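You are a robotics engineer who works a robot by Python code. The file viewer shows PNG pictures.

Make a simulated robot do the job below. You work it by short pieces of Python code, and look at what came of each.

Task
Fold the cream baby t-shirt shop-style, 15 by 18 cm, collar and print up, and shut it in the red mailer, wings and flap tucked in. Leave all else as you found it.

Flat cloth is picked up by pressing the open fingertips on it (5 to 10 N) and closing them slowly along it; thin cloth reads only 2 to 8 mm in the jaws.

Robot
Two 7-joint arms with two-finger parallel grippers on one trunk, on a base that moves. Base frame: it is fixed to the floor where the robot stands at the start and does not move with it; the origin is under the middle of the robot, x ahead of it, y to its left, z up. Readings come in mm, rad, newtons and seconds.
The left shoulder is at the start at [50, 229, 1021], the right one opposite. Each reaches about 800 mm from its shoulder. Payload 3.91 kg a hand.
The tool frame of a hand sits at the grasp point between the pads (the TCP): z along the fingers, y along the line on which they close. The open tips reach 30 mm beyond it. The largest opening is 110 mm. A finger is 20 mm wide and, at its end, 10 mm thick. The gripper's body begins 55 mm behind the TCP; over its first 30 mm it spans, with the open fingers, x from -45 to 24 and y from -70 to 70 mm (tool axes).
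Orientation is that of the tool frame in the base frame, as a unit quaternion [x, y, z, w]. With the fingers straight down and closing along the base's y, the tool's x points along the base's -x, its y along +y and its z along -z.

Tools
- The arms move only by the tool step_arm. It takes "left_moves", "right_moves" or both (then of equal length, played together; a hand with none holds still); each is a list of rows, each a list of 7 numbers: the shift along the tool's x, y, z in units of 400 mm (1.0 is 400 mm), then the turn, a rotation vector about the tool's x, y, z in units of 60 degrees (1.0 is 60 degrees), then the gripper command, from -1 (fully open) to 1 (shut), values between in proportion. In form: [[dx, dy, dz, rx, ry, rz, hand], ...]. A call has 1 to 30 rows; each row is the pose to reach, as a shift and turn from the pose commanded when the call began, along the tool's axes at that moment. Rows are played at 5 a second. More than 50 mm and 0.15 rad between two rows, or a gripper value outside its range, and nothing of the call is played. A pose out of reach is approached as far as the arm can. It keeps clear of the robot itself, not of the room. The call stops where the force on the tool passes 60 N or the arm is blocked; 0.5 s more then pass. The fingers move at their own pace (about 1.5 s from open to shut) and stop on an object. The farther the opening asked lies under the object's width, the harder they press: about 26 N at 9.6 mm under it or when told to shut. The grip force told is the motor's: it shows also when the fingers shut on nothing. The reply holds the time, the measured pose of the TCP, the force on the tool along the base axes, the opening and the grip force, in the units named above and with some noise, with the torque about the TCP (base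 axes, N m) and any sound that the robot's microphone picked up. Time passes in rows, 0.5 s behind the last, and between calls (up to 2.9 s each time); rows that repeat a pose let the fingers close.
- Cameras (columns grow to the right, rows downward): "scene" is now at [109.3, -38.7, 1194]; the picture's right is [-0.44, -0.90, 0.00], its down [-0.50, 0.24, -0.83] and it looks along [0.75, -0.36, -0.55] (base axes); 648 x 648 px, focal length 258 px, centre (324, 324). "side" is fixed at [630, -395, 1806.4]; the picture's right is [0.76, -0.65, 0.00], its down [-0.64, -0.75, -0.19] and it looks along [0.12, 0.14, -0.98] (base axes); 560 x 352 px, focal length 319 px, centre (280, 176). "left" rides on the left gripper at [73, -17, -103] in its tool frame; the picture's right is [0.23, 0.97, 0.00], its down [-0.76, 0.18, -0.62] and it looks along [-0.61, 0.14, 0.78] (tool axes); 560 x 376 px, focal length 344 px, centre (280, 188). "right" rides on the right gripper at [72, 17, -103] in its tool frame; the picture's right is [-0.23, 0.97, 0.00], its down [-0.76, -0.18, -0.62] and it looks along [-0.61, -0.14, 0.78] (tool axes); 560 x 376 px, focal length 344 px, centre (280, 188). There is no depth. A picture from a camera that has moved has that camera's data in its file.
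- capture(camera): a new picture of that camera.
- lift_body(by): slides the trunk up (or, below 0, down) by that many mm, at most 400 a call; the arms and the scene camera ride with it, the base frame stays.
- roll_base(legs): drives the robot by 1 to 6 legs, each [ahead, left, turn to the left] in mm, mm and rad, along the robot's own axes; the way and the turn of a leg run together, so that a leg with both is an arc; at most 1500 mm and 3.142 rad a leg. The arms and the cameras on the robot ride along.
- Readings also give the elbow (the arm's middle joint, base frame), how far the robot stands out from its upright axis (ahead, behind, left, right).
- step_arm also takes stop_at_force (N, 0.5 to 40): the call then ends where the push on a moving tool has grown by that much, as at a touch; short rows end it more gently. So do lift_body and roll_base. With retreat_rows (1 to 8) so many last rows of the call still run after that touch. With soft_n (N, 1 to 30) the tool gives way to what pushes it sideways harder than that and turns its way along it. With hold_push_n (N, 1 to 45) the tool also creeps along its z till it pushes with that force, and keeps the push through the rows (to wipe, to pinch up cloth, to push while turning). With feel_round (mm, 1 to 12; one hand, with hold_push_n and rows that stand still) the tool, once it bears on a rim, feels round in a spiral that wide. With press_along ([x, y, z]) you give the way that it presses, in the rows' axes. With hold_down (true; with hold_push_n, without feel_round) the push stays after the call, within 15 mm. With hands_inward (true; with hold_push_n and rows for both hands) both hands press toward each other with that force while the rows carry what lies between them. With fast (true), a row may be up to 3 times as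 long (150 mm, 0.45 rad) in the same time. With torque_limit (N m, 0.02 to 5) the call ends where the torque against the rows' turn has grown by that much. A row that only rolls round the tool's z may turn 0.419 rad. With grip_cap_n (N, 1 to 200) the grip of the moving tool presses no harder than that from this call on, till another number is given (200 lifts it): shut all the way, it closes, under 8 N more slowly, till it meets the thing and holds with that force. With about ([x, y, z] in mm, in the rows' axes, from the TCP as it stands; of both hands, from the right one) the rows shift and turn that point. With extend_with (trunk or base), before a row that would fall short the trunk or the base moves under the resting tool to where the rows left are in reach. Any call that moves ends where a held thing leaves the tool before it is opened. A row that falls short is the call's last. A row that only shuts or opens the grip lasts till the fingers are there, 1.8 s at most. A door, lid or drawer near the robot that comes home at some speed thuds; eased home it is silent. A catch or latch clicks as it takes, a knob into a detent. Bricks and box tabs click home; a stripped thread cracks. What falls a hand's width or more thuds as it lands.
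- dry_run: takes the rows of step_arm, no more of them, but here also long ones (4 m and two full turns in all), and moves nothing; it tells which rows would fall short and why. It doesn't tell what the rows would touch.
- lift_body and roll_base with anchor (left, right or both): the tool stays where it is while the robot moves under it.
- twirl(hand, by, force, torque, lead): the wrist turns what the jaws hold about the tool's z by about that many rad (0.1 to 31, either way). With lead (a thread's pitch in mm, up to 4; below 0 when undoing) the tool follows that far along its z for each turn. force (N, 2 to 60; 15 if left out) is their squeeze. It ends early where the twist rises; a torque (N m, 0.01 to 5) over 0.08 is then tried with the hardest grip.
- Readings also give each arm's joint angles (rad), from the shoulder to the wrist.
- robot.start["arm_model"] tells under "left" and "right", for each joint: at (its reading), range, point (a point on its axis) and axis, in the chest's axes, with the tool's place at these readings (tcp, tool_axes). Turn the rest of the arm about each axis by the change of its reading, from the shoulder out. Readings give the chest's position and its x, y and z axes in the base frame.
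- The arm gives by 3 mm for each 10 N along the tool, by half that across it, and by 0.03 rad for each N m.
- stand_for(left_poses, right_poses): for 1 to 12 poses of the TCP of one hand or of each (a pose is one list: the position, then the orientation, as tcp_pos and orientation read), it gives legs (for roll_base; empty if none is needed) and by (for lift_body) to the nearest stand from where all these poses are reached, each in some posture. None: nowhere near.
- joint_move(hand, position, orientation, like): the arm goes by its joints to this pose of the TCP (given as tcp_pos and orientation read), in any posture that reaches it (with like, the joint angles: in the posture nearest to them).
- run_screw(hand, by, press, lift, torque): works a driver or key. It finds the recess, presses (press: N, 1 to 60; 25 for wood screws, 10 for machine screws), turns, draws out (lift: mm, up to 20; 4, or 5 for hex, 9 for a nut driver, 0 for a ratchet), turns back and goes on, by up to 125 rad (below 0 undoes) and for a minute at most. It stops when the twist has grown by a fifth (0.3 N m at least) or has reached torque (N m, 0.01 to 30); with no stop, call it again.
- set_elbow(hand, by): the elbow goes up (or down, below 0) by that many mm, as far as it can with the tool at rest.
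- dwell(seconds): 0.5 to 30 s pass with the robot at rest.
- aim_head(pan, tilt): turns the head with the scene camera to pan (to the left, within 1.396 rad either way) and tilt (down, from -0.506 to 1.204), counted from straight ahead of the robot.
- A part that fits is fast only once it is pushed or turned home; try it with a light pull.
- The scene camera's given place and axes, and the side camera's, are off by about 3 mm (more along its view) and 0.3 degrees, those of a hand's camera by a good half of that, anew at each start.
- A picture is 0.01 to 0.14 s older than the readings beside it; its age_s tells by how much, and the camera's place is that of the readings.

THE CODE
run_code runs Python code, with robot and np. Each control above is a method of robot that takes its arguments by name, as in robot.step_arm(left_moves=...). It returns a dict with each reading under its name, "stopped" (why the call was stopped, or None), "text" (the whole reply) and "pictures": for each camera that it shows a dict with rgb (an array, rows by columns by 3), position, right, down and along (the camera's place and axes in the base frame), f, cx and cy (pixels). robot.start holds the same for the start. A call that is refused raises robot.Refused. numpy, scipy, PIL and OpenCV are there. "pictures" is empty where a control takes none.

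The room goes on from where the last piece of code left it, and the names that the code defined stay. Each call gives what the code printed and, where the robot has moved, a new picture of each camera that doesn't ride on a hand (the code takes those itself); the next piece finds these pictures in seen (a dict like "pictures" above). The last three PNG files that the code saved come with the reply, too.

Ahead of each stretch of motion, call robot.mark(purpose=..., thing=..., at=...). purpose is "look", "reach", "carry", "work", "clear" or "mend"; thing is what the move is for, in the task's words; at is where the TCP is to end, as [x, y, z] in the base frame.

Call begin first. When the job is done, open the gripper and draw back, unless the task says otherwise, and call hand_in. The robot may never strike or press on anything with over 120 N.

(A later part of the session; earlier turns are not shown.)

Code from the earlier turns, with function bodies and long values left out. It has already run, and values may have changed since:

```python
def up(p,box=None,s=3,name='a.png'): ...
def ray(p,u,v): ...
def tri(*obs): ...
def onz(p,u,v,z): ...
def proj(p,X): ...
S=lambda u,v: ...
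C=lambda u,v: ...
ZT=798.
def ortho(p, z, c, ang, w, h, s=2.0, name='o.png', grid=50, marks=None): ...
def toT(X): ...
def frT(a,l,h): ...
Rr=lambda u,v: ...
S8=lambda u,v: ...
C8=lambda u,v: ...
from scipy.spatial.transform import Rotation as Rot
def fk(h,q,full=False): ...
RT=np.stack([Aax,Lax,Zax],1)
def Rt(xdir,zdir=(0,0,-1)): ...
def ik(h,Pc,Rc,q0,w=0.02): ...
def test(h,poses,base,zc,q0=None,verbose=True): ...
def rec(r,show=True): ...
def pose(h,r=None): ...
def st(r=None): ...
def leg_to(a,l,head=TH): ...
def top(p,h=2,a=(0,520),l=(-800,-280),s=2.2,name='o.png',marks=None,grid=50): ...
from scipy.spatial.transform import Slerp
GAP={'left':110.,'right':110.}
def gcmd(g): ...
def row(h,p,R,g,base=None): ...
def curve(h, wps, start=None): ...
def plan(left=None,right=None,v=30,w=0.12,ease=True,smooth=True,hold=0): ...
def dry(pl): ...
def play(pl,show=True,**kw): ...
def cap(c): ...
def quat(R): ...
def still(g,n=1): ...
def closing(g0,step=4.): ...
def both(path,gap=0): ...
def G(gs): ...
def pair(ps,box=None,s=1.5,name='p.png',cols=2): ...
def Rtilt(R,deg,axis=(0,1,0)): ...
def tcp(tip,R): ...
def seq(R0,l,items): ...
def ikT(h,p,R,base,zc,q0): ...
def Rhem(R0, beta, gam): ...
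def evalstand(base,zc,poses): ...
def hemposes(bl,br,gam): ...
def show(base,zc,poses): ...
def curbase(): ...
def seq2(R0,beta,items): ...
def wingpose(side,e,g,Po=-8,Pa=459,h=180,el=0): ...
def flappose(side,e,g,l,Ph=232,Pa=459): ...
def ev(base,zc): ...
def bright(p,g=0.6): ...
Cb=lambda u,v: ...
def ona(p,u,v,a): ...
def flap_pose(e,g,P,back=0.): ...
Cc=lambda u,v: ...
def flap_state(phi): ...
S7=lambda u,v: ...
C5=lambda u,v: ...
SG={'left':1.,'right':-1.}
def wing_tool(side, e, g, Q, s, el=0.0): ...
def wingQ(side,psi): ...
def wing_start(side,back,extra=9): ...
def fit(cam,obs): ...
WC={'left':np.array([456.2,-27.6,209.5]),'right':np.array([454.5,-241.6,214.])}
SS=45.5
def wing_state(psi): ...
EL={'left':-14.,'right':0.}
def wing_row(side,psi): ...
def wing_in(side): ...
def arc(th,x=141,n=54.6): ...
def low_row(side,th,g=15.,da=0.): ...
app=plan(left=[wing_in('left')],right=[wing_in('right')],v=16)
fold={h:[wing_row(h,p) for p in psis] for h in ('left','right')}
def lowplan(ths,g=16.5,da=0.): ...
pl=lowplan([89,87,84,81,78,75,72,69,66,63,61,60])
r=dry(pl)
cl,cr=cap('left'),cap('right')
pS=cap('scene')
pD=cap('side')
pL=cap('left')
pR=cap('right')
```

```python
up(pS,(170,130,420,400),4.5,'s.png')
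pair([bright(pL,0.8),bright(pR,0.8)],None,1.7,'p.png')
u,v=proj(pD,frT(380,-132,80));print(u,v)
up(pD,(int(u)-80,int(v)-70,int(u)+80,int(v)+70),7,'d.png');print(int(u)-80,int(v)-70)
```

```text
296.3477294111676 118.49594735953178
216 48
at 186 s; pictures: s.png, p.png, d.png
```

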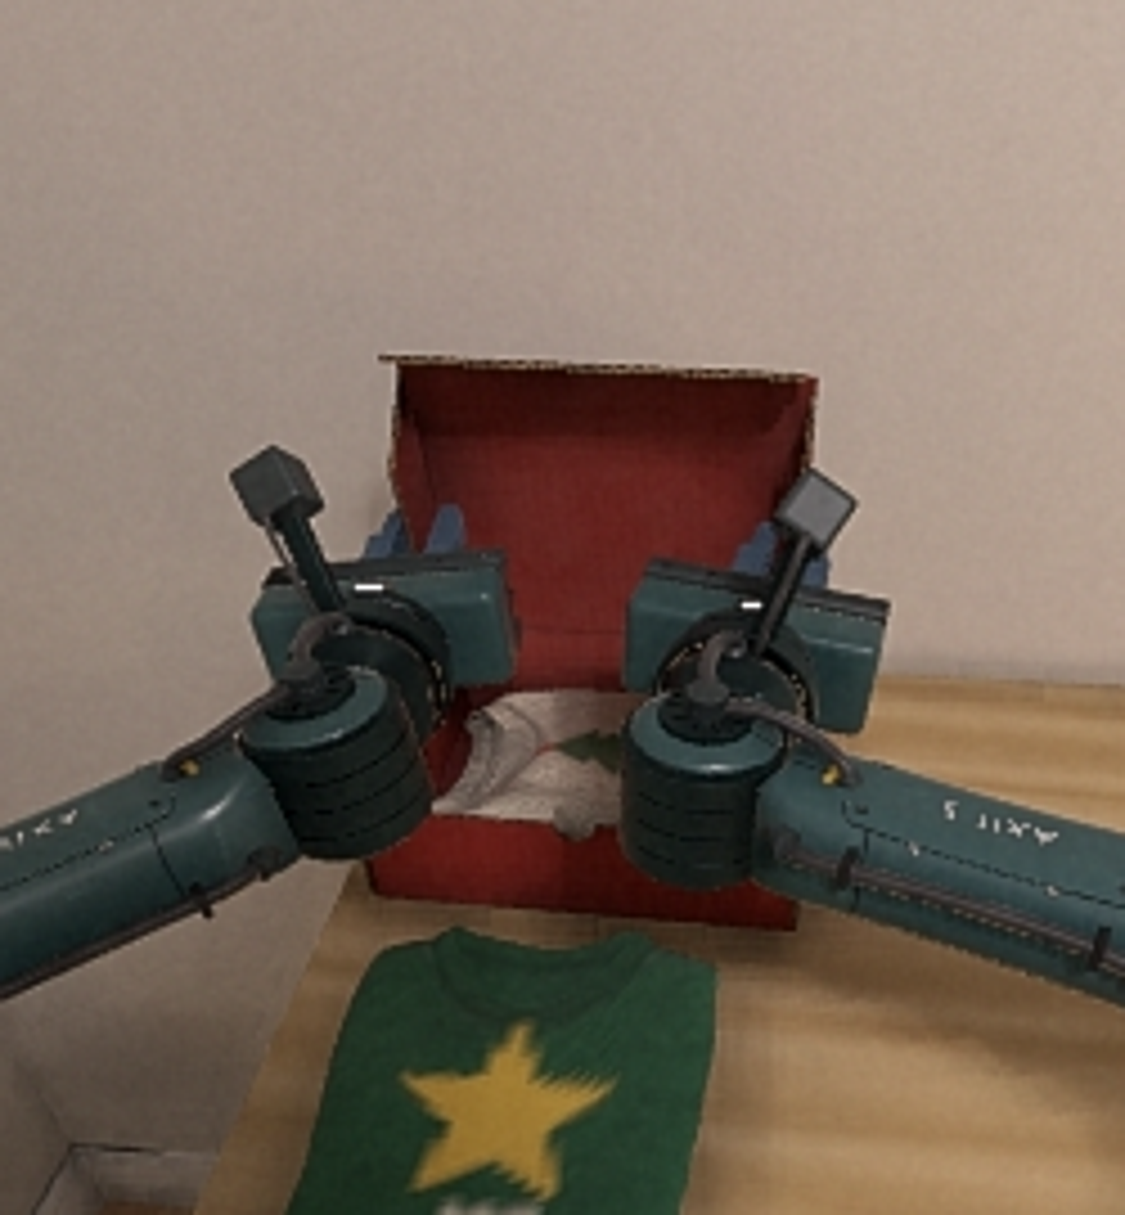

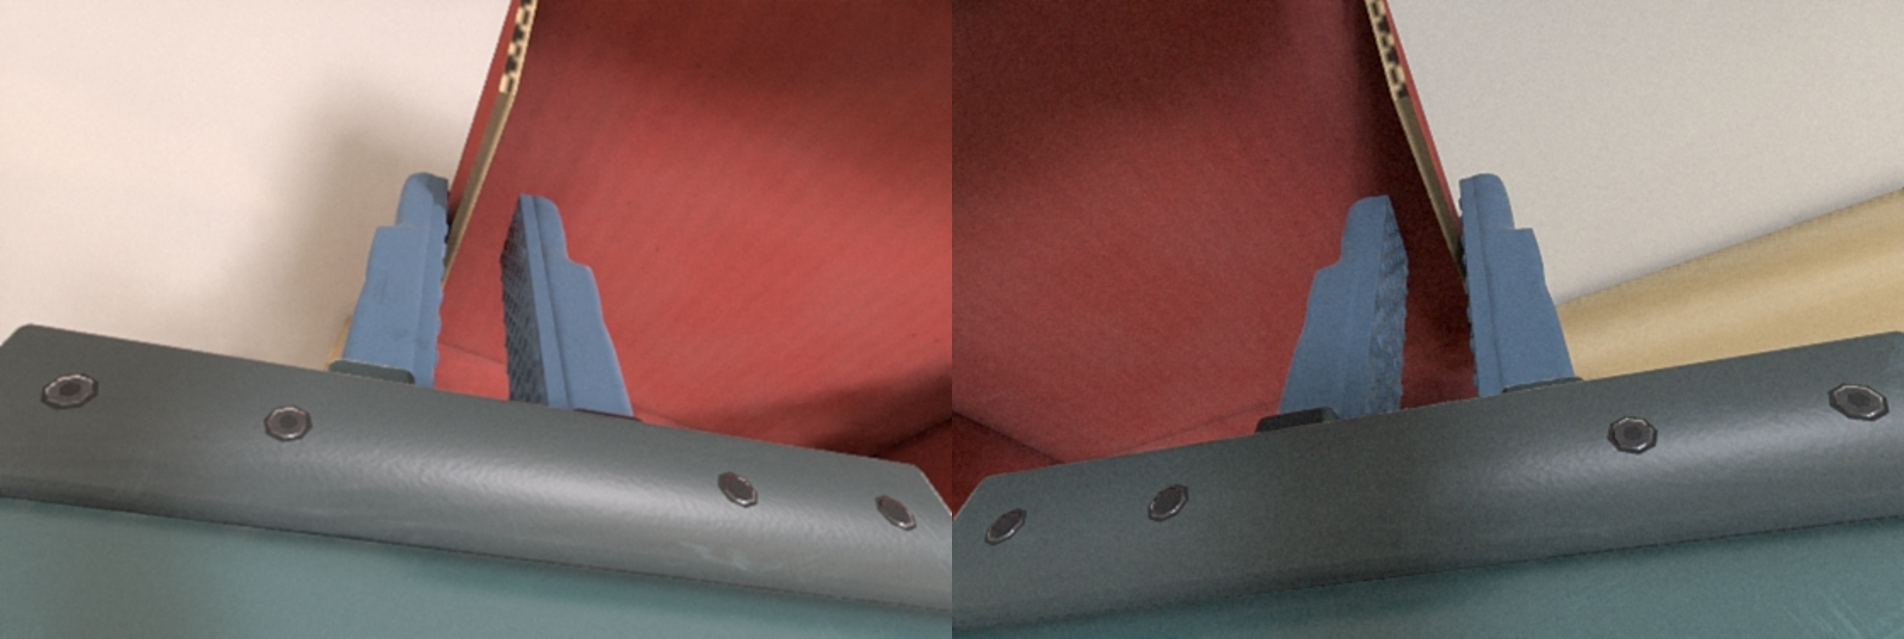

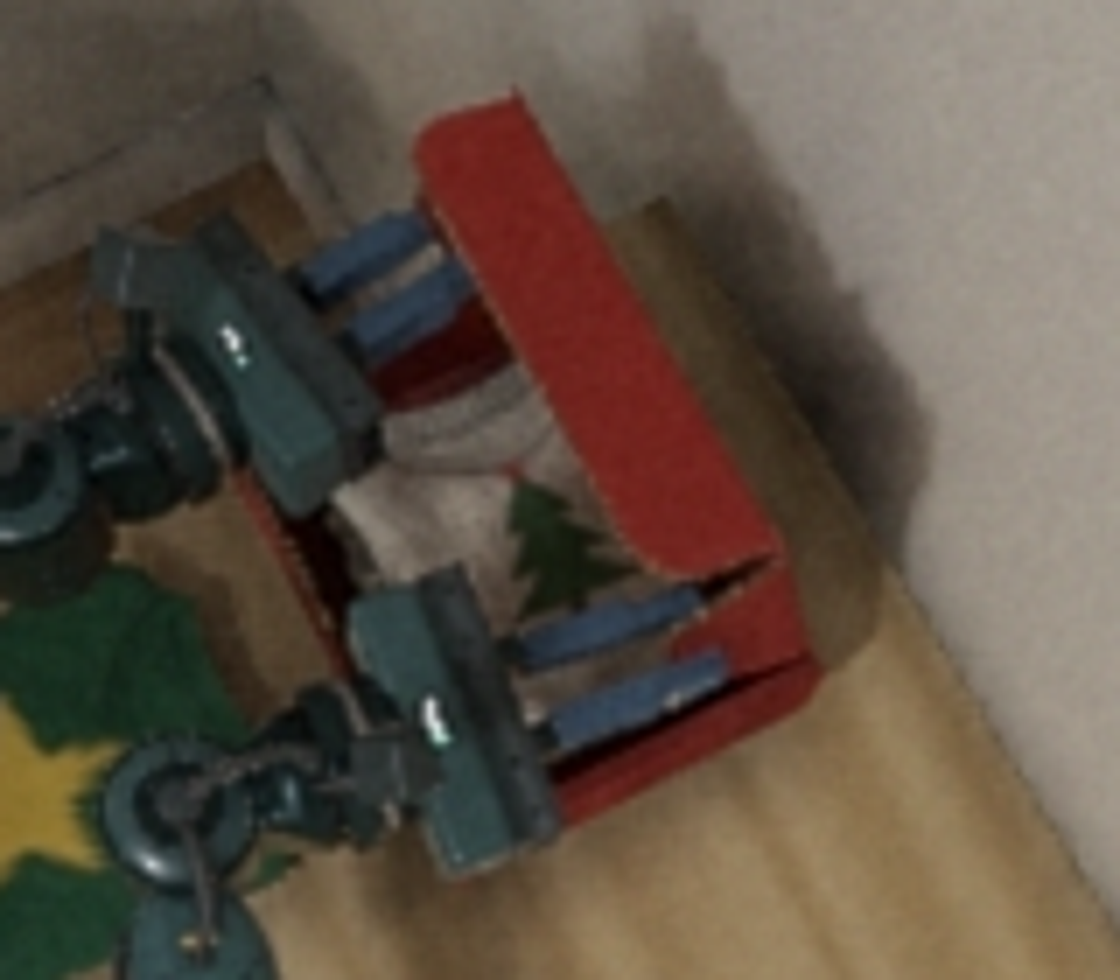

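```python
S_=lambda u,v:(pS,170+u/4.5,130+v/4.5)
D_=lambda u,v:(pD,216+u/7,48+v/7)
L_=lambda u,v:(pL,u/1.7,v/1.7)
R_=lambda u,v:(pR,(u-952)/1.7,v/1.7)
print('front bottom',toT(onz(*S_(372,893),ZT)),toT(onz(*S_(795,928),ZT)))
print('back right top',toT(onz(*D_(818,662),ZT+64)),toT(onz(*D_(805,660),ZT+64)))
for nm,o in [('lidR',(S_(815,378),D_(778,545))),('lidL',(S_(398,362),D_(517,95))),('wingR corner',(D_(672,640),R_(1402,97)))]:
    x,e=tri(*o);print(nm,toT(x).round(1),e)
x,e=tri(S_(392,465),L_(507,95));print('wingL corner',toT(x).round(1),e)
def onl(p,u,v,l):
    o,d=ray(p,u,v);oT=toT(o);dT=RT.T@d;return oT+dT*(l-oT[1])/dT[1]
print(toT(pL['position']),toT(pR['position']),toT(pS['position']),toT(pD['position']))
print('front rim side',toT(onz(*D_(235,470),ZT+64)),toT(onz(*D_(350,660),ZT+64)))
print('front rim scene',toT(onz(*S_(435,815),ZT+64)),toT(onz(*S_(615,826),ZT+64)))
print('right wall',toT(onz(*D_(560,800),ZT+64)),toT(onz(*D_(800,670),ZT+64)))
print('flap tip',[toT(tri(S_(*a),D_(*b))[0]).round(1) for a,b in [((600,367),(540,410))]])
```

```text
front bottom [264.7 -12.2   0. ] [ 261.1 -246.6    0. ]
back right top [ 444.3 -249.1   64. ] [ 439.7 -245.6   64. ]
lidR [ 402.3 -236.4  238.3] [0.7, 0.7]
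lidL [406.1 -30.5 236.1] [2.9, 2.9]
wingR corner [ 359.1 -239.9  205.2] [1.1, 1.1]
wingL corner [367.9 -29.3 200.2] [0.1, 0.1]
[251.6 -26.9 238.4] [ 249.7 -240.6  242.3] [-179.2 -235.9  446.6] [ 165.6 -420.1 1008.4]
front rim side [260.6 -47.3  64. ] [ 264.1 -149.7   64. ]
front rim scene [260.4 -59.   64. ] [ 261.1 -151.9   64. ]
right wall [ 314.4 -249.1   64. ] [ 435.5 -248.4   64. ]
flap tip [array([ 347.6, -148. ,  256.9])]
at 186 s; pictures: none, as the robot has not moved
```

```python
up(bright(pL,0.7),(200,0,400,250),4.5,'l.png'); up(bright(pR,0.6),(160,0,360,250),4.5,'r.png')
def onplane(p,u,v,P0,N):
    o,d=ray(p,u,v);oT=toT(o);dT=RT.T@d;N=np.array(N,float);return oT+dT*((np.array(P0)-oT)@N)/(dT@N)
th=np.radians(77);dl=np.array([-np.cos(th),0,np.sin(th)]);nl=np.array([-np.sin(th),0,-np.cos(th)])
HL=np.array([439.5,0,68.6]);HR=np.array([440,0,73.])
for nm,F,H,pts,n in [('L crease',L_,HL,[(507,0),(450,200)],0),('L edge',L_,HL,[(499,98),(513,98),(448,250),(458,250)],55),('R crease',R_,HR,[(1388,0),(1459,215)],0),('R edge',R_,HR,[(1394,98),(1407,98),(1450,245)],55)]:
    for q in pts:
        X=onplane(*F(*q),H+n*nl,nl);print(nm,X.round(1),'x',round((X-H)@dl,1))
print(onplane(*L_(470,353),[0,0,68.6],[0,0,1]),onplane(*L_(680,432),[0,0,68.6],[0,0,1]))
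print(onplane(*R_(1250,425),[0,0,73],[0,0,1]))
for h in ('left','right'): print(pose(h)[0].round(1),pose(h)[1].round(3))
print(GAP)
```

```text
L crease [407.3 -22.7 208. ] x 143.1
L crease [422.  -24.2 144.3] x 77.7
L edge [351.7 -27.9 204.5] x 152.2
L edge [351.5 -30.1 205.4] x 153.1
L edge [360.5 -28.1 166.4] x 113.1
L edge [360.2 -30.2 167.4] x 114.1
R crease [ 407.9 -242.5  211.9] x 142.6
R crease [ 424.7 -242.9  139.3] x 68.1
R edge [ 352.4 -237.6  208.1] x 151.3
R edge [ 352.6 -239.7  207.2] x 150.5
R edge [ 361.1 -238.1  170.2] x 112.5
[437.9 -52.4  68.6] [ 431.8 -151.1   68.6]
[ 428.1 -128.4   73. ]
[354.  -37.3 163.2] [[ 0.   0.1  1. ]
 [ 0.1 -1.   0.1]
 [ 1.   0.1 -0. ]]
[ 353.1 -231.3  167.7] [[ 0.  -0.1  1. ]
 [-0.1 -1.  -0.1]
 [ 1.  -0.1 -0. ]]
{'left': 16.5, 'right': 16.5}
at 186 s; pictures: l.png, r.png
```

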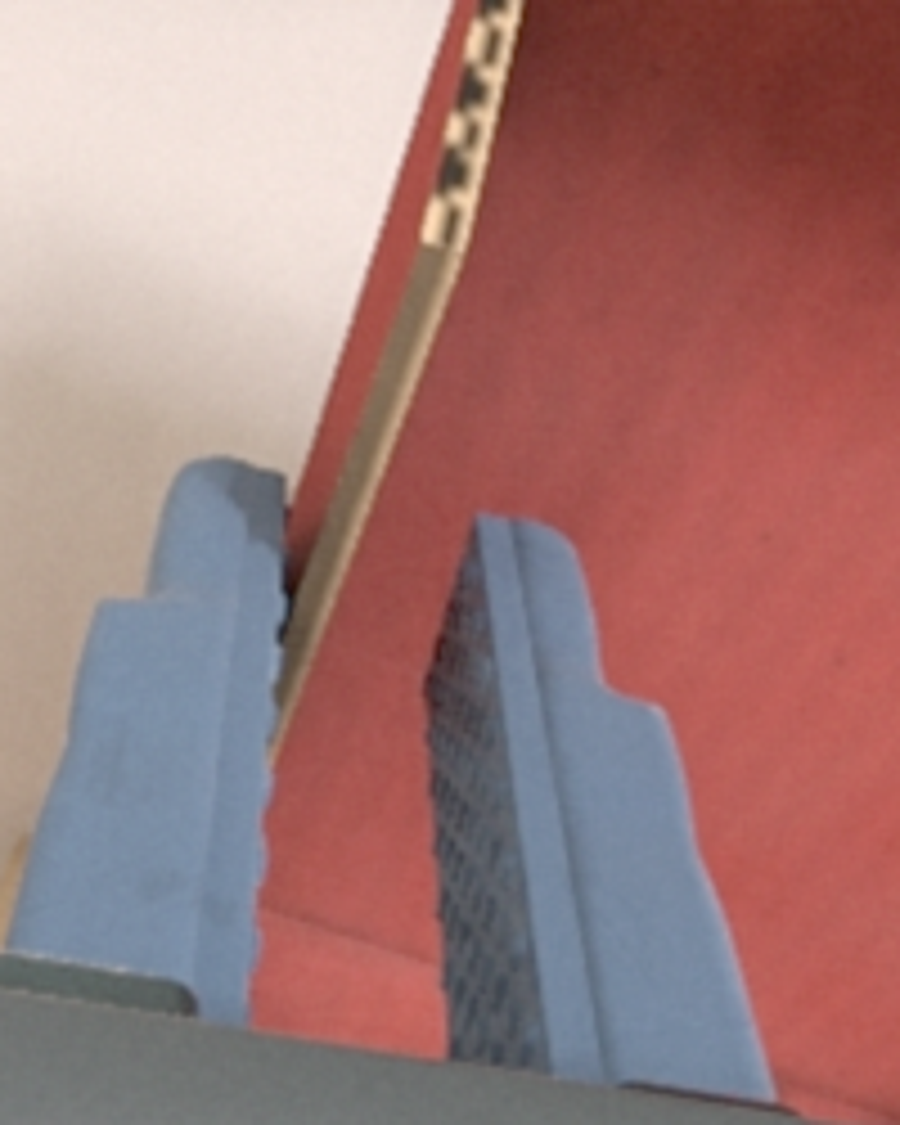

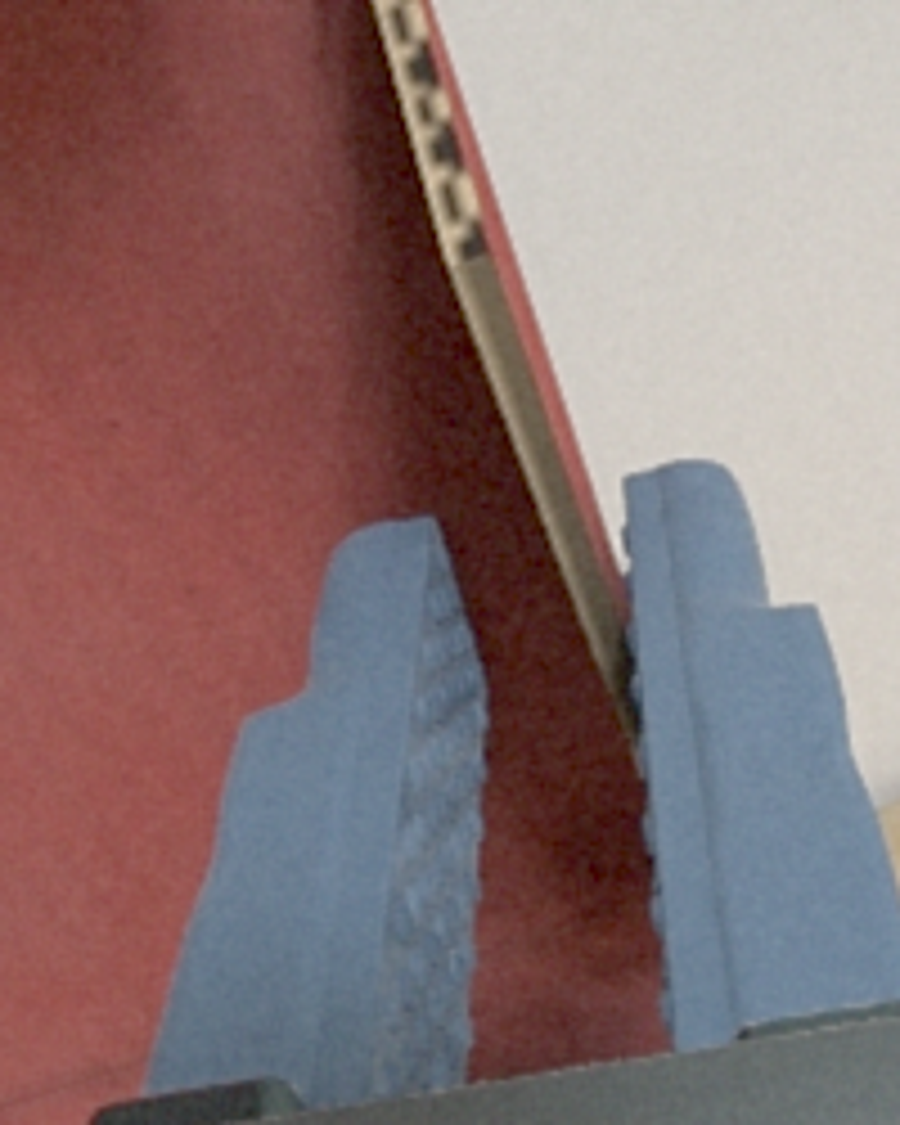

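```python
HH={'left':np.array([439.5,-24.6,68.6]),'right':np.array([440.,-241.6,73.])}
def lidax(th):
    t=np.radians(th);return np.array([-np.cos(t),0,np.sin(t)]),np.array([-np.sin(t),0,-np.cos(t)])
PIN={}
for h in HH:
    p,R=pose(h);c=p+17*R[:,2]-HH[h];d,n=lidax(77);PIN[h]=(c@d,c@n)
print(PIN)
def pin_row(h,th,g=0.,psi=96,el=None):
    d,n=lidax(th);o=np.array([0,SG[h],0]);k=np.radians(psi-90)
    u=o*np.cos(k)+n*np.sin(k)
    e=np.radians(np.interp(th,[35,50,77],[13,9,2.3]) if el is None else el)
    z=np.array([np.cos(e),0,-np.sin(e)]);z-=u*(z@u);z/=np.linalg.norm(z)
    x=np.cross(u,z);x=x if x[2]>0 else -x;R=Rt(x,z)
    c=HH[h]+PIN[h][0]*d+PIN[h][1]*(n-o*np.tan(k))
    return (c-17*z,R,g)
for h in HH:
    for t in (77,50,35): print(h,t,pin_row(h,t)[0].round(1),pin_row(h,t)[1][:,2].round(2))
dry(plan(**{h:[pin_row(h,t) for t in (77,70,63,56,49,42,35)] for h in HH},v=6))
```

```text
{'left': (np.float64(106.93221753913136), np.float64(45.80615226799192)), 'right': (np.float64(107.31563309468788), np.float64(47.15657242664407))}
left 77 [353.9 -31.1 163.2] [ 1.   0.1 -0. ]
left 50 [318.9 -30.6 123.8] [ 1.   0.1 -0.2]
left 35 [309.1 -30.1  96.3] [ 1.   0.  -0.2]
right 77 [ 353.  -234.9  167.7] [ 1.  -0.1 -0. ]
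right 50 [ 318.2 -235.5  127.6] [ 1.  -0.1 -0.2]
right 35 [ 308.5 -236.    99.8] [ 1.  -0.  -0.2]
dry: 18 rows; every row is in reach
at 186 s; pictures: scene, side
```

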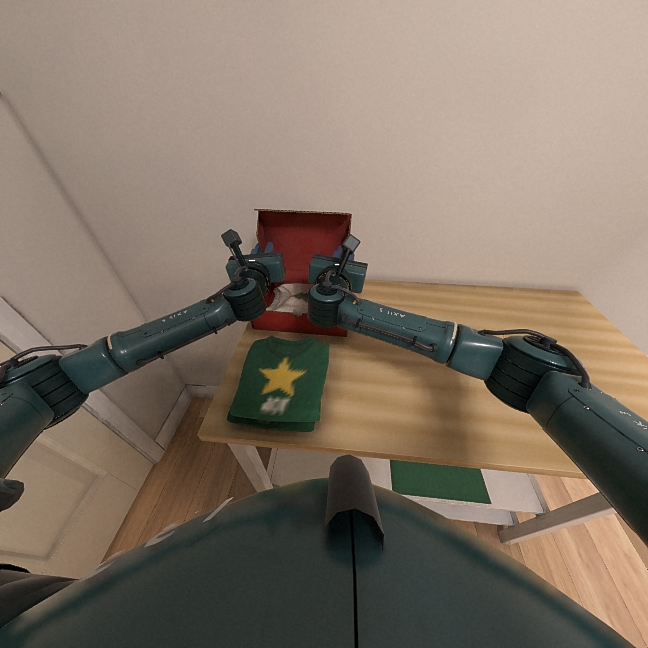

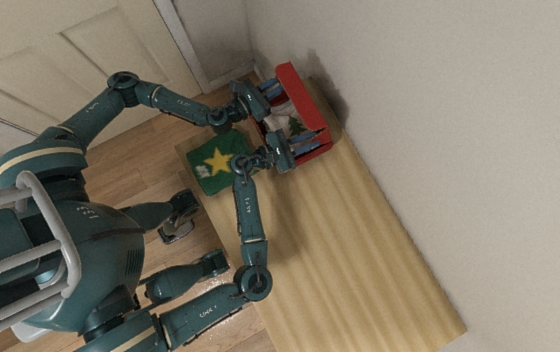

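```python
robot.mark(purpose='work',thing='mailer lid',at=frT(*pin_row('left',50)[0]).tolist())
pl={}
for h in HH:
    p0,R0=pose(h);p1,R1,_=pin_row(h,77);sl=Slerp([0,1],Rot.from_matrix([R0,R1]))
    pl[h]=[(p0+(p1-p0)*f,sl(f).as_matrix(),0.) for f in (0.1,0.4,0.75,1,1)]
r=play(pl,grip_cap_n=9)
print(r['text'][:900])
ok=all(r[h+'_opening']<6 for h in HH) if 'left_opening' in r else None
print(ok,[k for k in r if 'left' in k])
```

```text
t 187.2 stopped None | chest [-290.9 -244.4  288.2] base [220.4, -128.3, -0.205]
  left [353.9 -31.2 163.2] x [0.05, 0.03, 1.0] z [0.99, 0.1, -0.05] F [0.7 0.  0. ] gap 2.3 grip 14.1 q [0.96, 0.71, -1.13, 1.74, -0.33, -1.01, -1.69]
  right [ 353.1 -234.4  168.3] x [0.05, -0.02, 1.0] z [0.99, -0.1, -0.05] F [-1.8 -2.   0.7] gap 2.3 grip 8.5 q [1.2, 0.13, -1.44, 1.4, -0.32, -1.35, -1.58]
  >> left joints allow a turn about the tool's z of: [2.269, -3.665]
  >> right joints allow a turn about the tool's z of: [4.189, -2.269]
  >> stops so far: 1
time: 187.2
left_tcp_pos: [895.2, -53.9, 961.2]
left_orientation: [0.723, -0.032, 0.688, 0.045]
left_ft_force: [0.7, -0.1, 0.0]
left_moment: [0.09, -0.02, -0.02]
left_finger_gap: 2.3
left_finger_force: 14.1
left_joint angles: [0.963, 0.71, -1.127, 1.738, -0.326, -1.012, -1.686]
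left_elbow: [558.0, 227.8, 951.9]
right_tcp_pos: [852.1, -252.4, 966.3]
right_orientation: [0.714, -0.119, 0.683, 0.101]
right_ft_force: [-2.2, -1.6, 0.7]
right_moment: [-0.02, 0.05, 0.31]
right_finger_gap: 2.3
right_finger_force: 8.5
right_joint angles: [1.203, 0.131, -1.435, 1.398, -0.321, -1.346, -1.581]
right_elbow: [501.9, -441.8, 976.8]
left joints allow a turn about the tool's z of: [2.269, -3.665]
right joints allow a turn about the tool's z of: [4.189, -2.269]
trunk travel left (down, up): [-307.0, 196.0]
robot x, y, heading: [220.4, -128.3, -0.205]
stands out: [680.0, 300.0, 490.0, 310.0]
chest position:
None ['left_tcp_pos', 'left_orientation', 'left_ft_force', 'left_moment', 'left_finger_gap', 'left_finger_force', 'left_joint angles', 'left_elbow', "left joints allow a turn about the tool's z of", 'trunk travel left (down, up)']
at 187 s; pictures: scene, side
```

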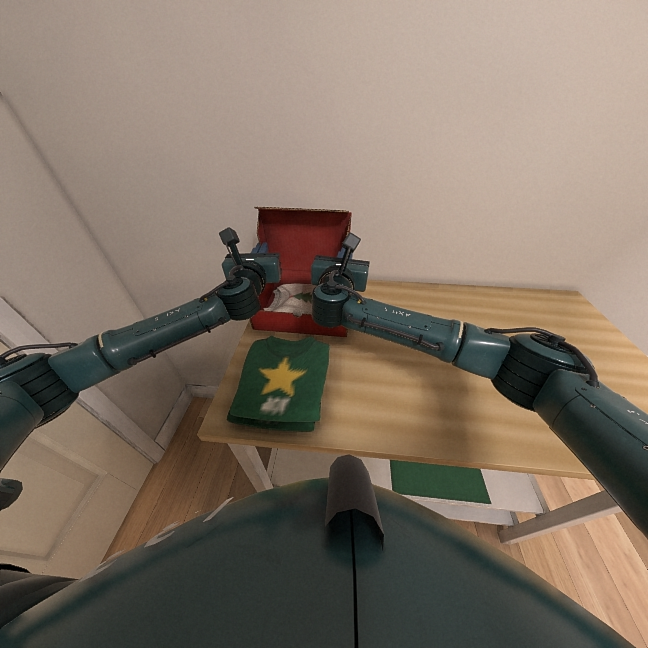

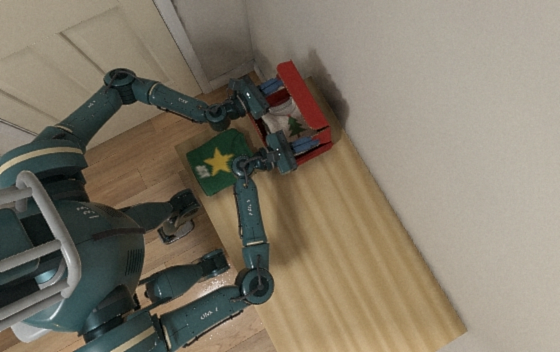

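```python
pS=cap('scene'); pD=cap('side'); pL=cap('left'); pR=cap('right')
up(pS,(170,130,420,400),4.5,'s.png')
pair([bright(pL,0.8),bright(pR,0.8)],None,1.7,'p.png')
up(pD,(216,48,376,188),7,'d.png')
```

```text
at 187 s; pictures: s.png, p.png, d.png
```

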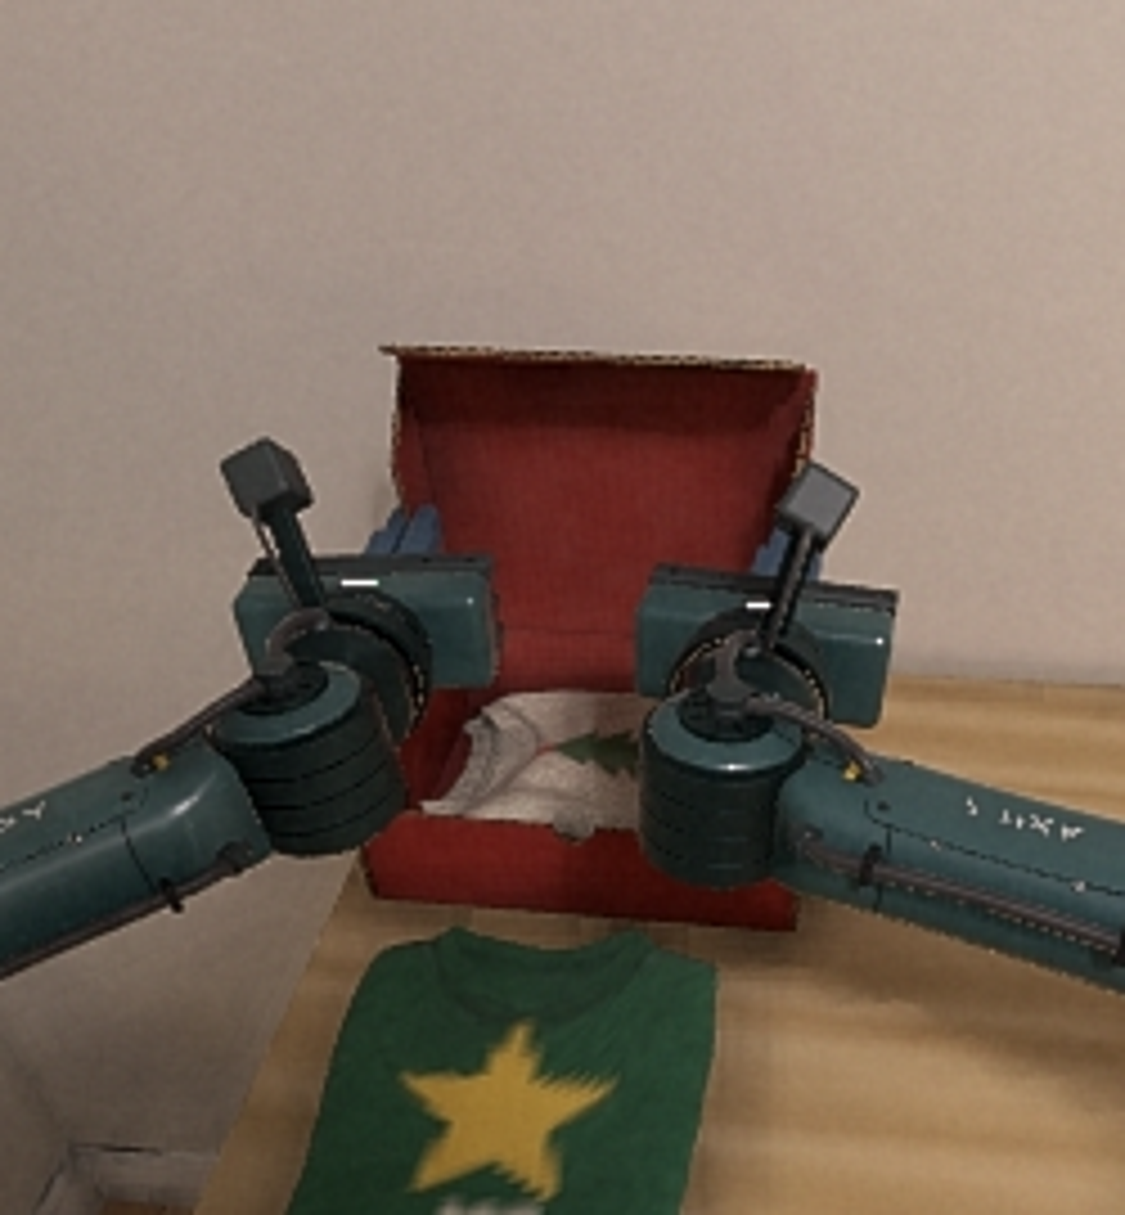

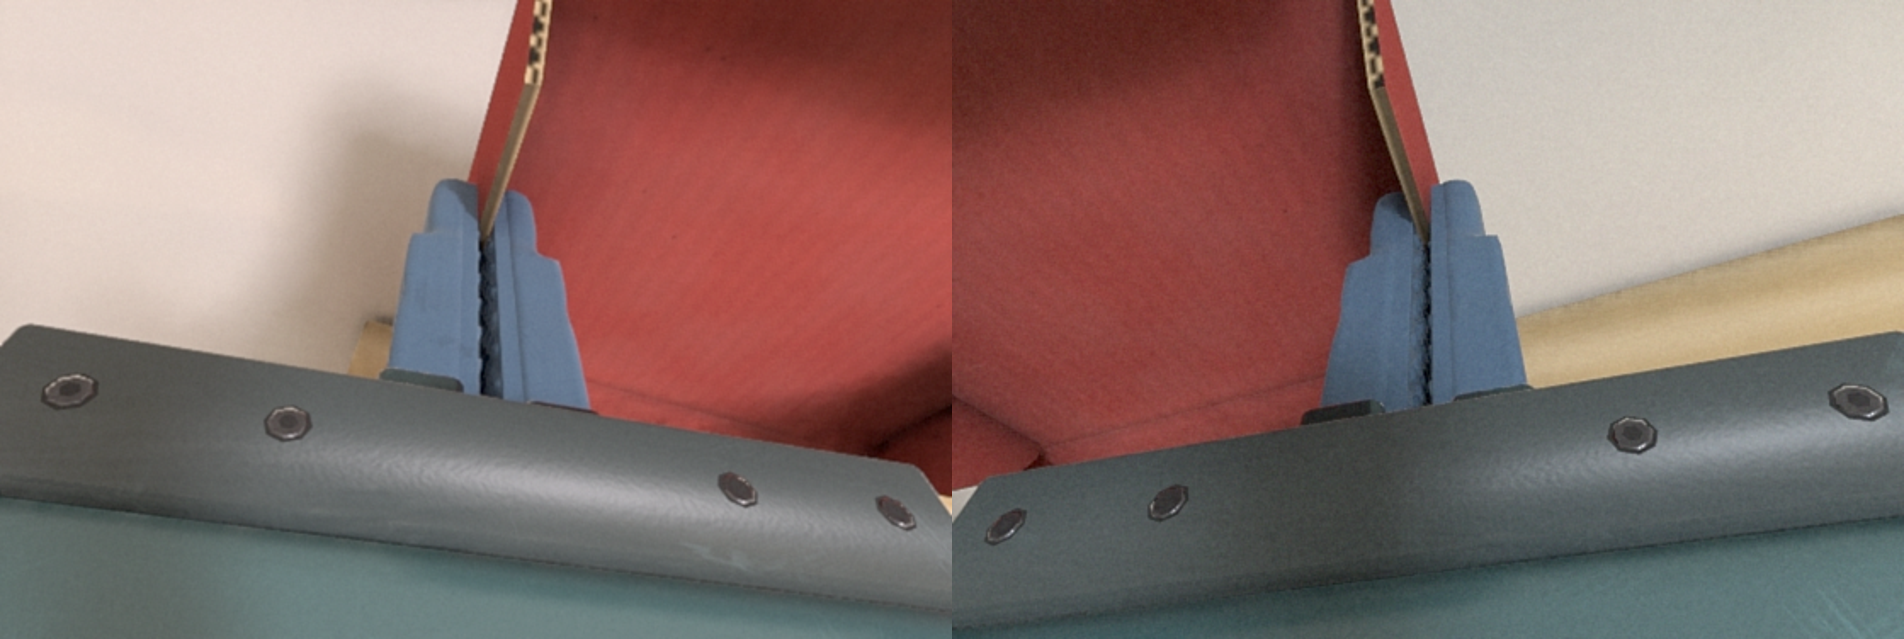

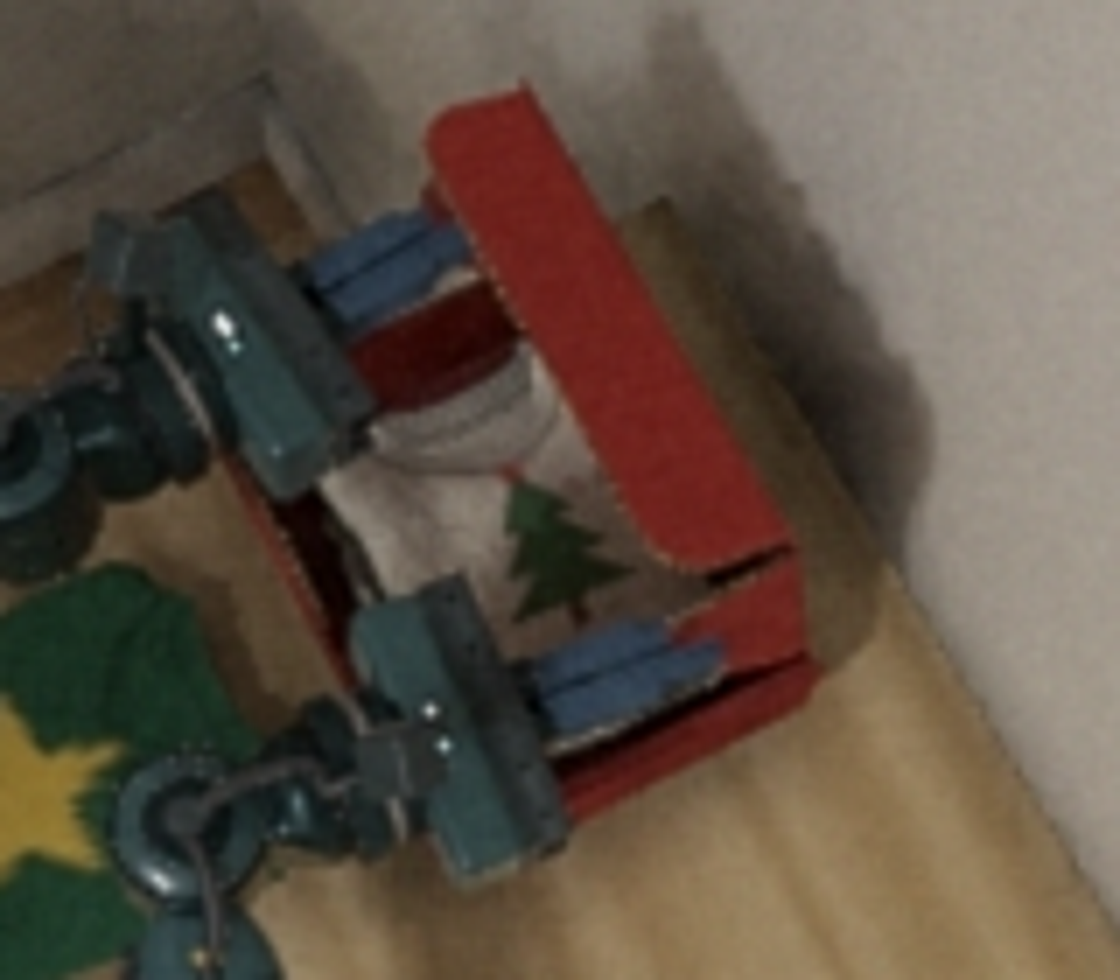

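```python
for h in HH:
    p,R=pose(h);c=p+20*R[:,2]-HH[h];d,n=lidax(79);PIN[h]=(c@d,c@n)
print(PIN)
def pin_row(h,th,g=0.,psi=96,el=None):
    d,n=lidax(th);o=np.array([0,SG[h],0]);k=np.radians(psi-90)
    u=o*np.cos(k)+n*np.sin(k)
    e=np.radians(np.interp(th,[35,50,79],[13,9,2.3]) if el is None else el)
    z=np.array([np.cos(e),0,-np.sin(e)]);z-=u*(z@u);z/=np.linalg.norm(z)
    x=np.cross(u,z);x=x if x[2]>0 else -x;R=Rt(x,z)
    c=HH[h]+PIN[h][0]*d+PIN[h][1]*(n-o*np.tan(k))
    return (c-20*z,R,g)
pl=plan(**{h:[pin_row(h,t) for t in (72,65,58,52)] for h in HH},v=7)
r=play(pl)
pS=cap('scene'); pD=cap('side'); pL=cap('left'); pR=cap('right')
up(pS,(170,130,420,400),4.5,'s.png')
pair([bright(pL,0.8),bright(pR,0.8)],None,1.7,'p.png')
up(pD,(216,48,376,188),7,'d.png')
```

```text
{'left': (np.float64(104.45566331815098), np.float64(46.66996401424986)), 'right': (np.float64(105.41104940581975), np.float64(47.79166870510311))}
t 189.7 stopped None | chest [-291.5 -244.2  289.3] base [220.4, -128.3, -0.205]
  left [318.  -31.7 126.8] x [0.14, 0.07, 0.99] z [0.99, 0.08, -0.14] F [-1.4  1.3  2.1] gap 2.7 grip 8.7 q [0.89, 0.78, -1.15, 1.86, -0.28, -1.05, -1.64]
  right [ 316.7 -234.5  131.8] x [0.14, -0.07, 0.99] z [0.99, -0.08, -0.14] F [-1.8 -1.8  4.8] gap 3.0 grip 10.0 q [1.12, 0.18, -1.44, 1.53, -0.3, -1.41, -1.56]
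  >> left joints allow a turn about the tool's z of: [2.269, -3.491]
  >> right joints allow a turn about the tool's z of: [3.316, -2.443]
  >> stops so far: 1
at 190 s; pictures: scene, side, s.png, p.png, d.png
```

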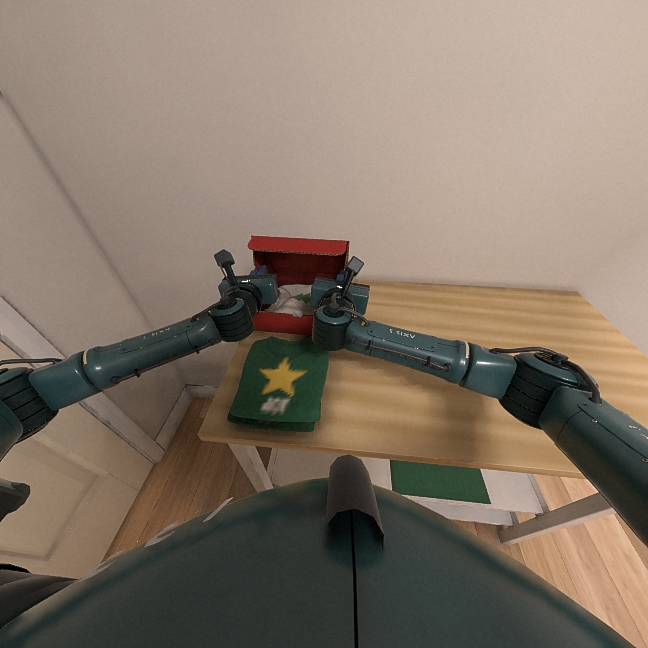

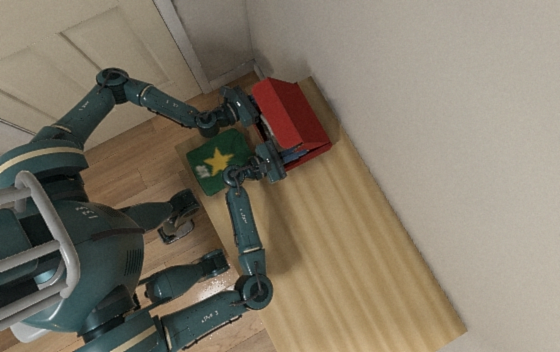

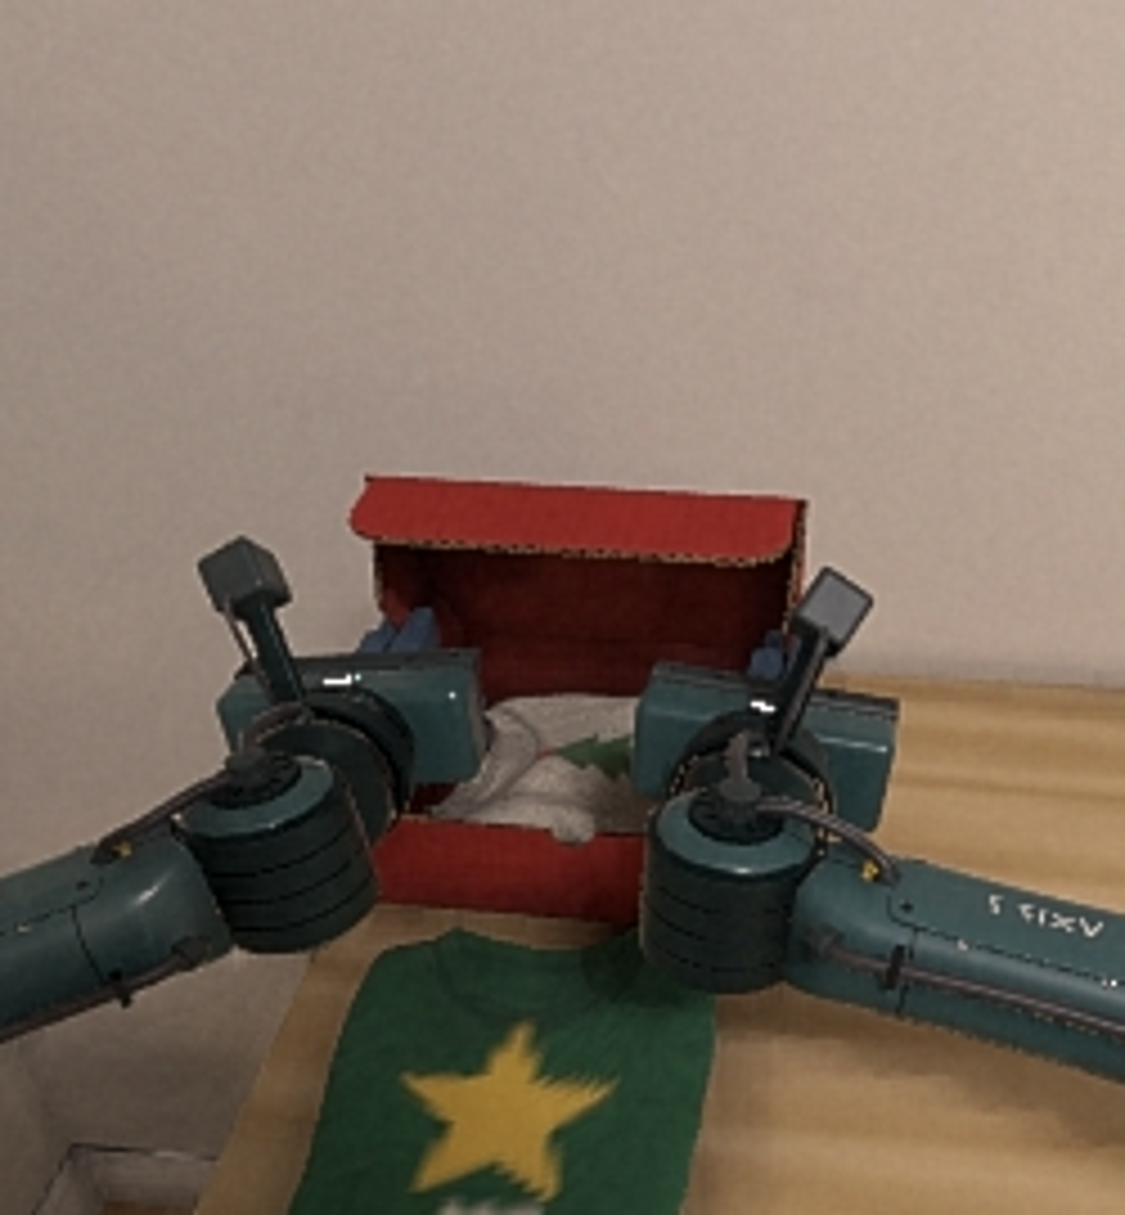

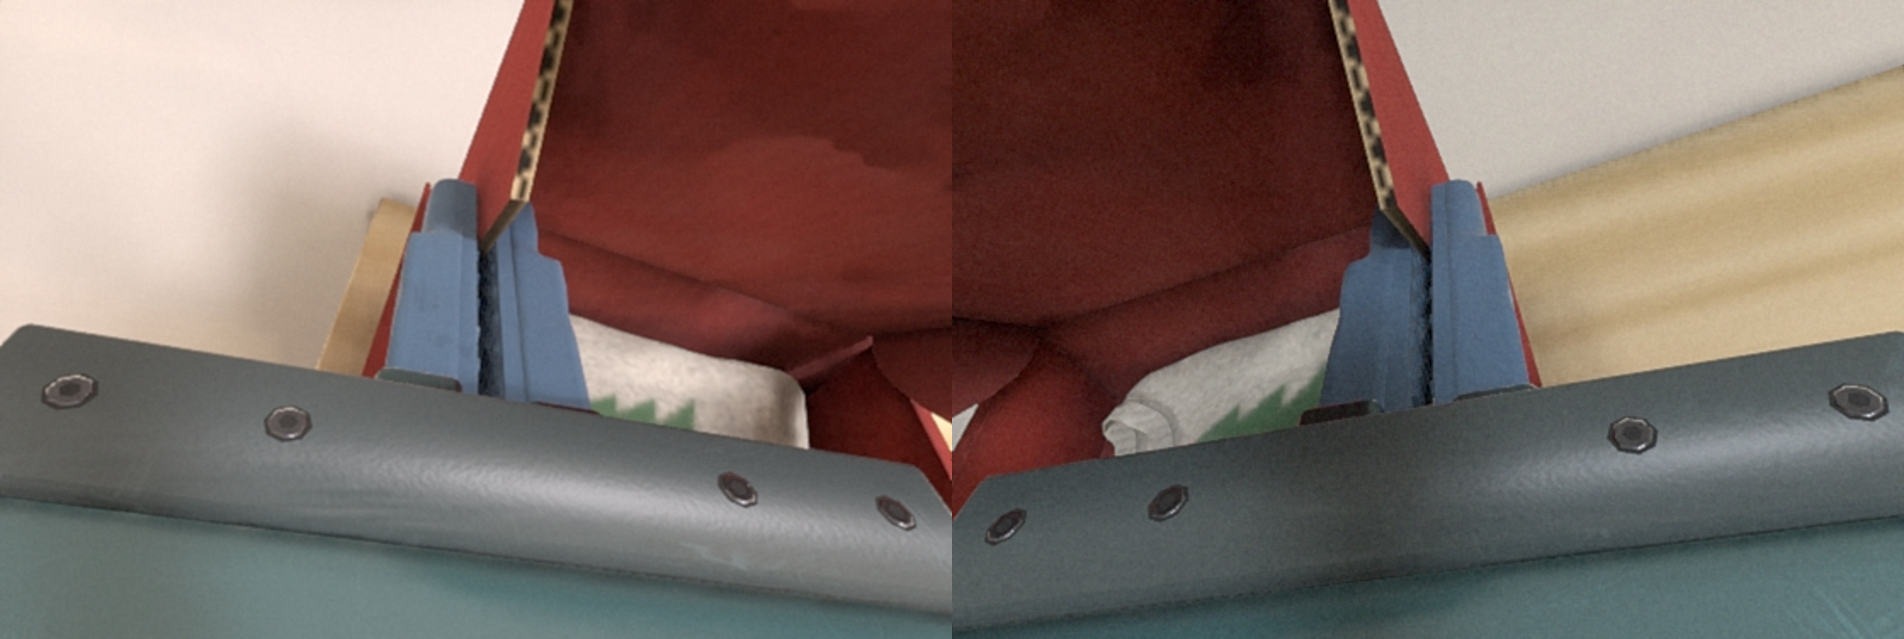

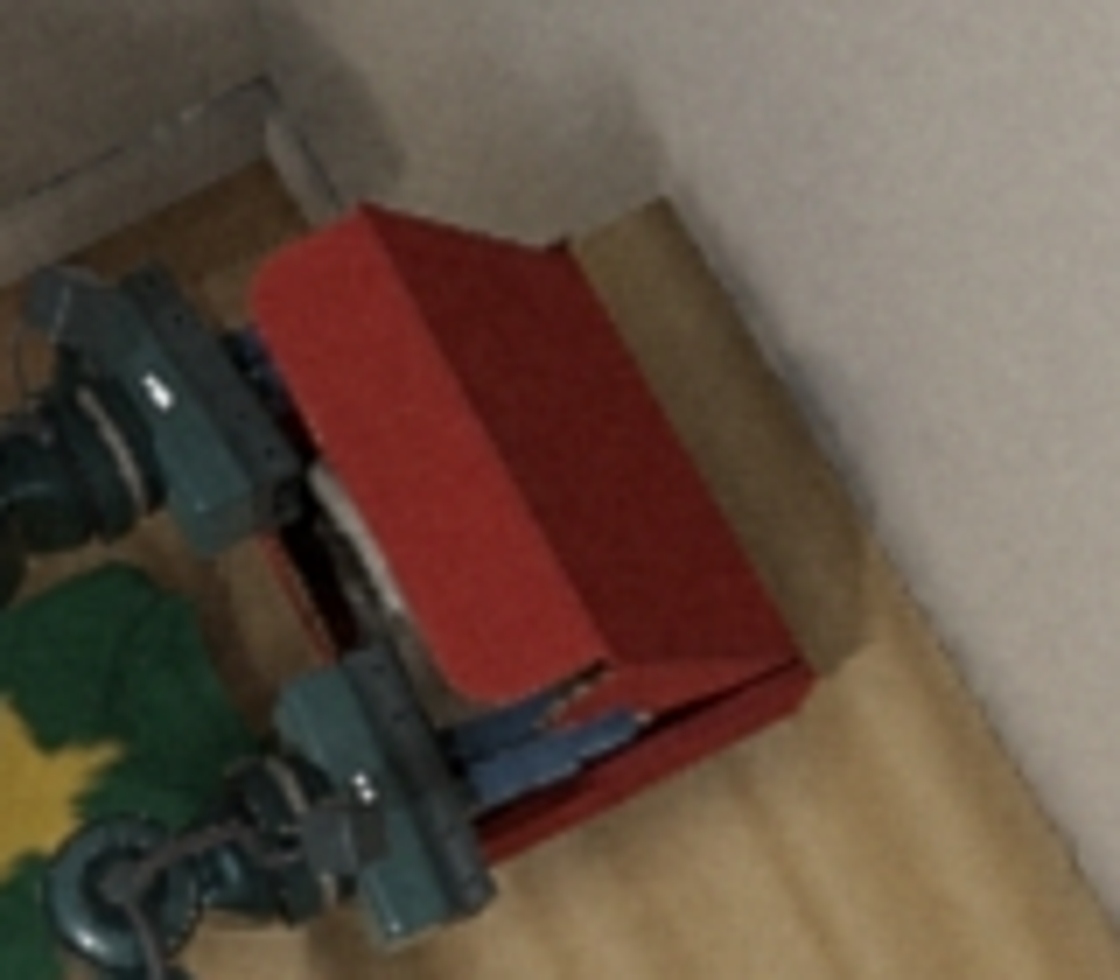

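```python
x,e=tri(S_(805,501),D_(608,660));X=toT(x);print(X,e,np.degrees(np.arctan2(X[2]-64,443-X[0])))
robot.mark(purpose='work',thing='mailer lid and wings',at=frT(*pin_row('left',33)[0]).tolist())
pl=plan(**{h:[pin_row(h,t) for t in (46,40,33)] for h in HH},v=5,ease=False)
r=play(pl,stop_at_force=7)
pS=cap('scene'); pD=cap('side'); pL=cap('left'); pR=cap('right')
up(pS,(170,130,420,400),4.5,'s.png')
pair([bright(pL,0.7),bright(pR,0.6)],None,1.7,'p.png')
up(pD,(216,48,376,188),7,'d.png')
```

```text
[ 333.5 -236.6  208.2] [0.5, 0.5] 52.79663848970787
t 192.2 stopped None | chest [-291.4 -244.3  289.2] base [220.4, -128.3, -0.205]
  left [306.9 -29.7  89.7] x [0.23, 0.1, 0.97] z [0.97, 0.03, -0.23] F [-1.3  0.7  0.9] gap 2.7 grip 8.1 q [0.85, 0.81, -1.16, 1.86, -0.22, -0.99, -1.63]
  right [ 306.  -235.4   94.2] x [0.22, -0.1, 0.97] z [0.97, -0.04, -0.23] F [-3.4 -1.9  4.3] gap 3.4 grip 6.6 q [1.06, 0.2, -1.44, 1.56, -0.26, -1.37, -1.55]
  >> left joints allow a turn about the tool's z of: [2.269, -3.491]
  >> right joints allow a turn about the tool's z of: [2.967, -2.443]
  >> stops so far: 1
at 192 s; pictures: scene, side, s.png, p.png, d.png
```

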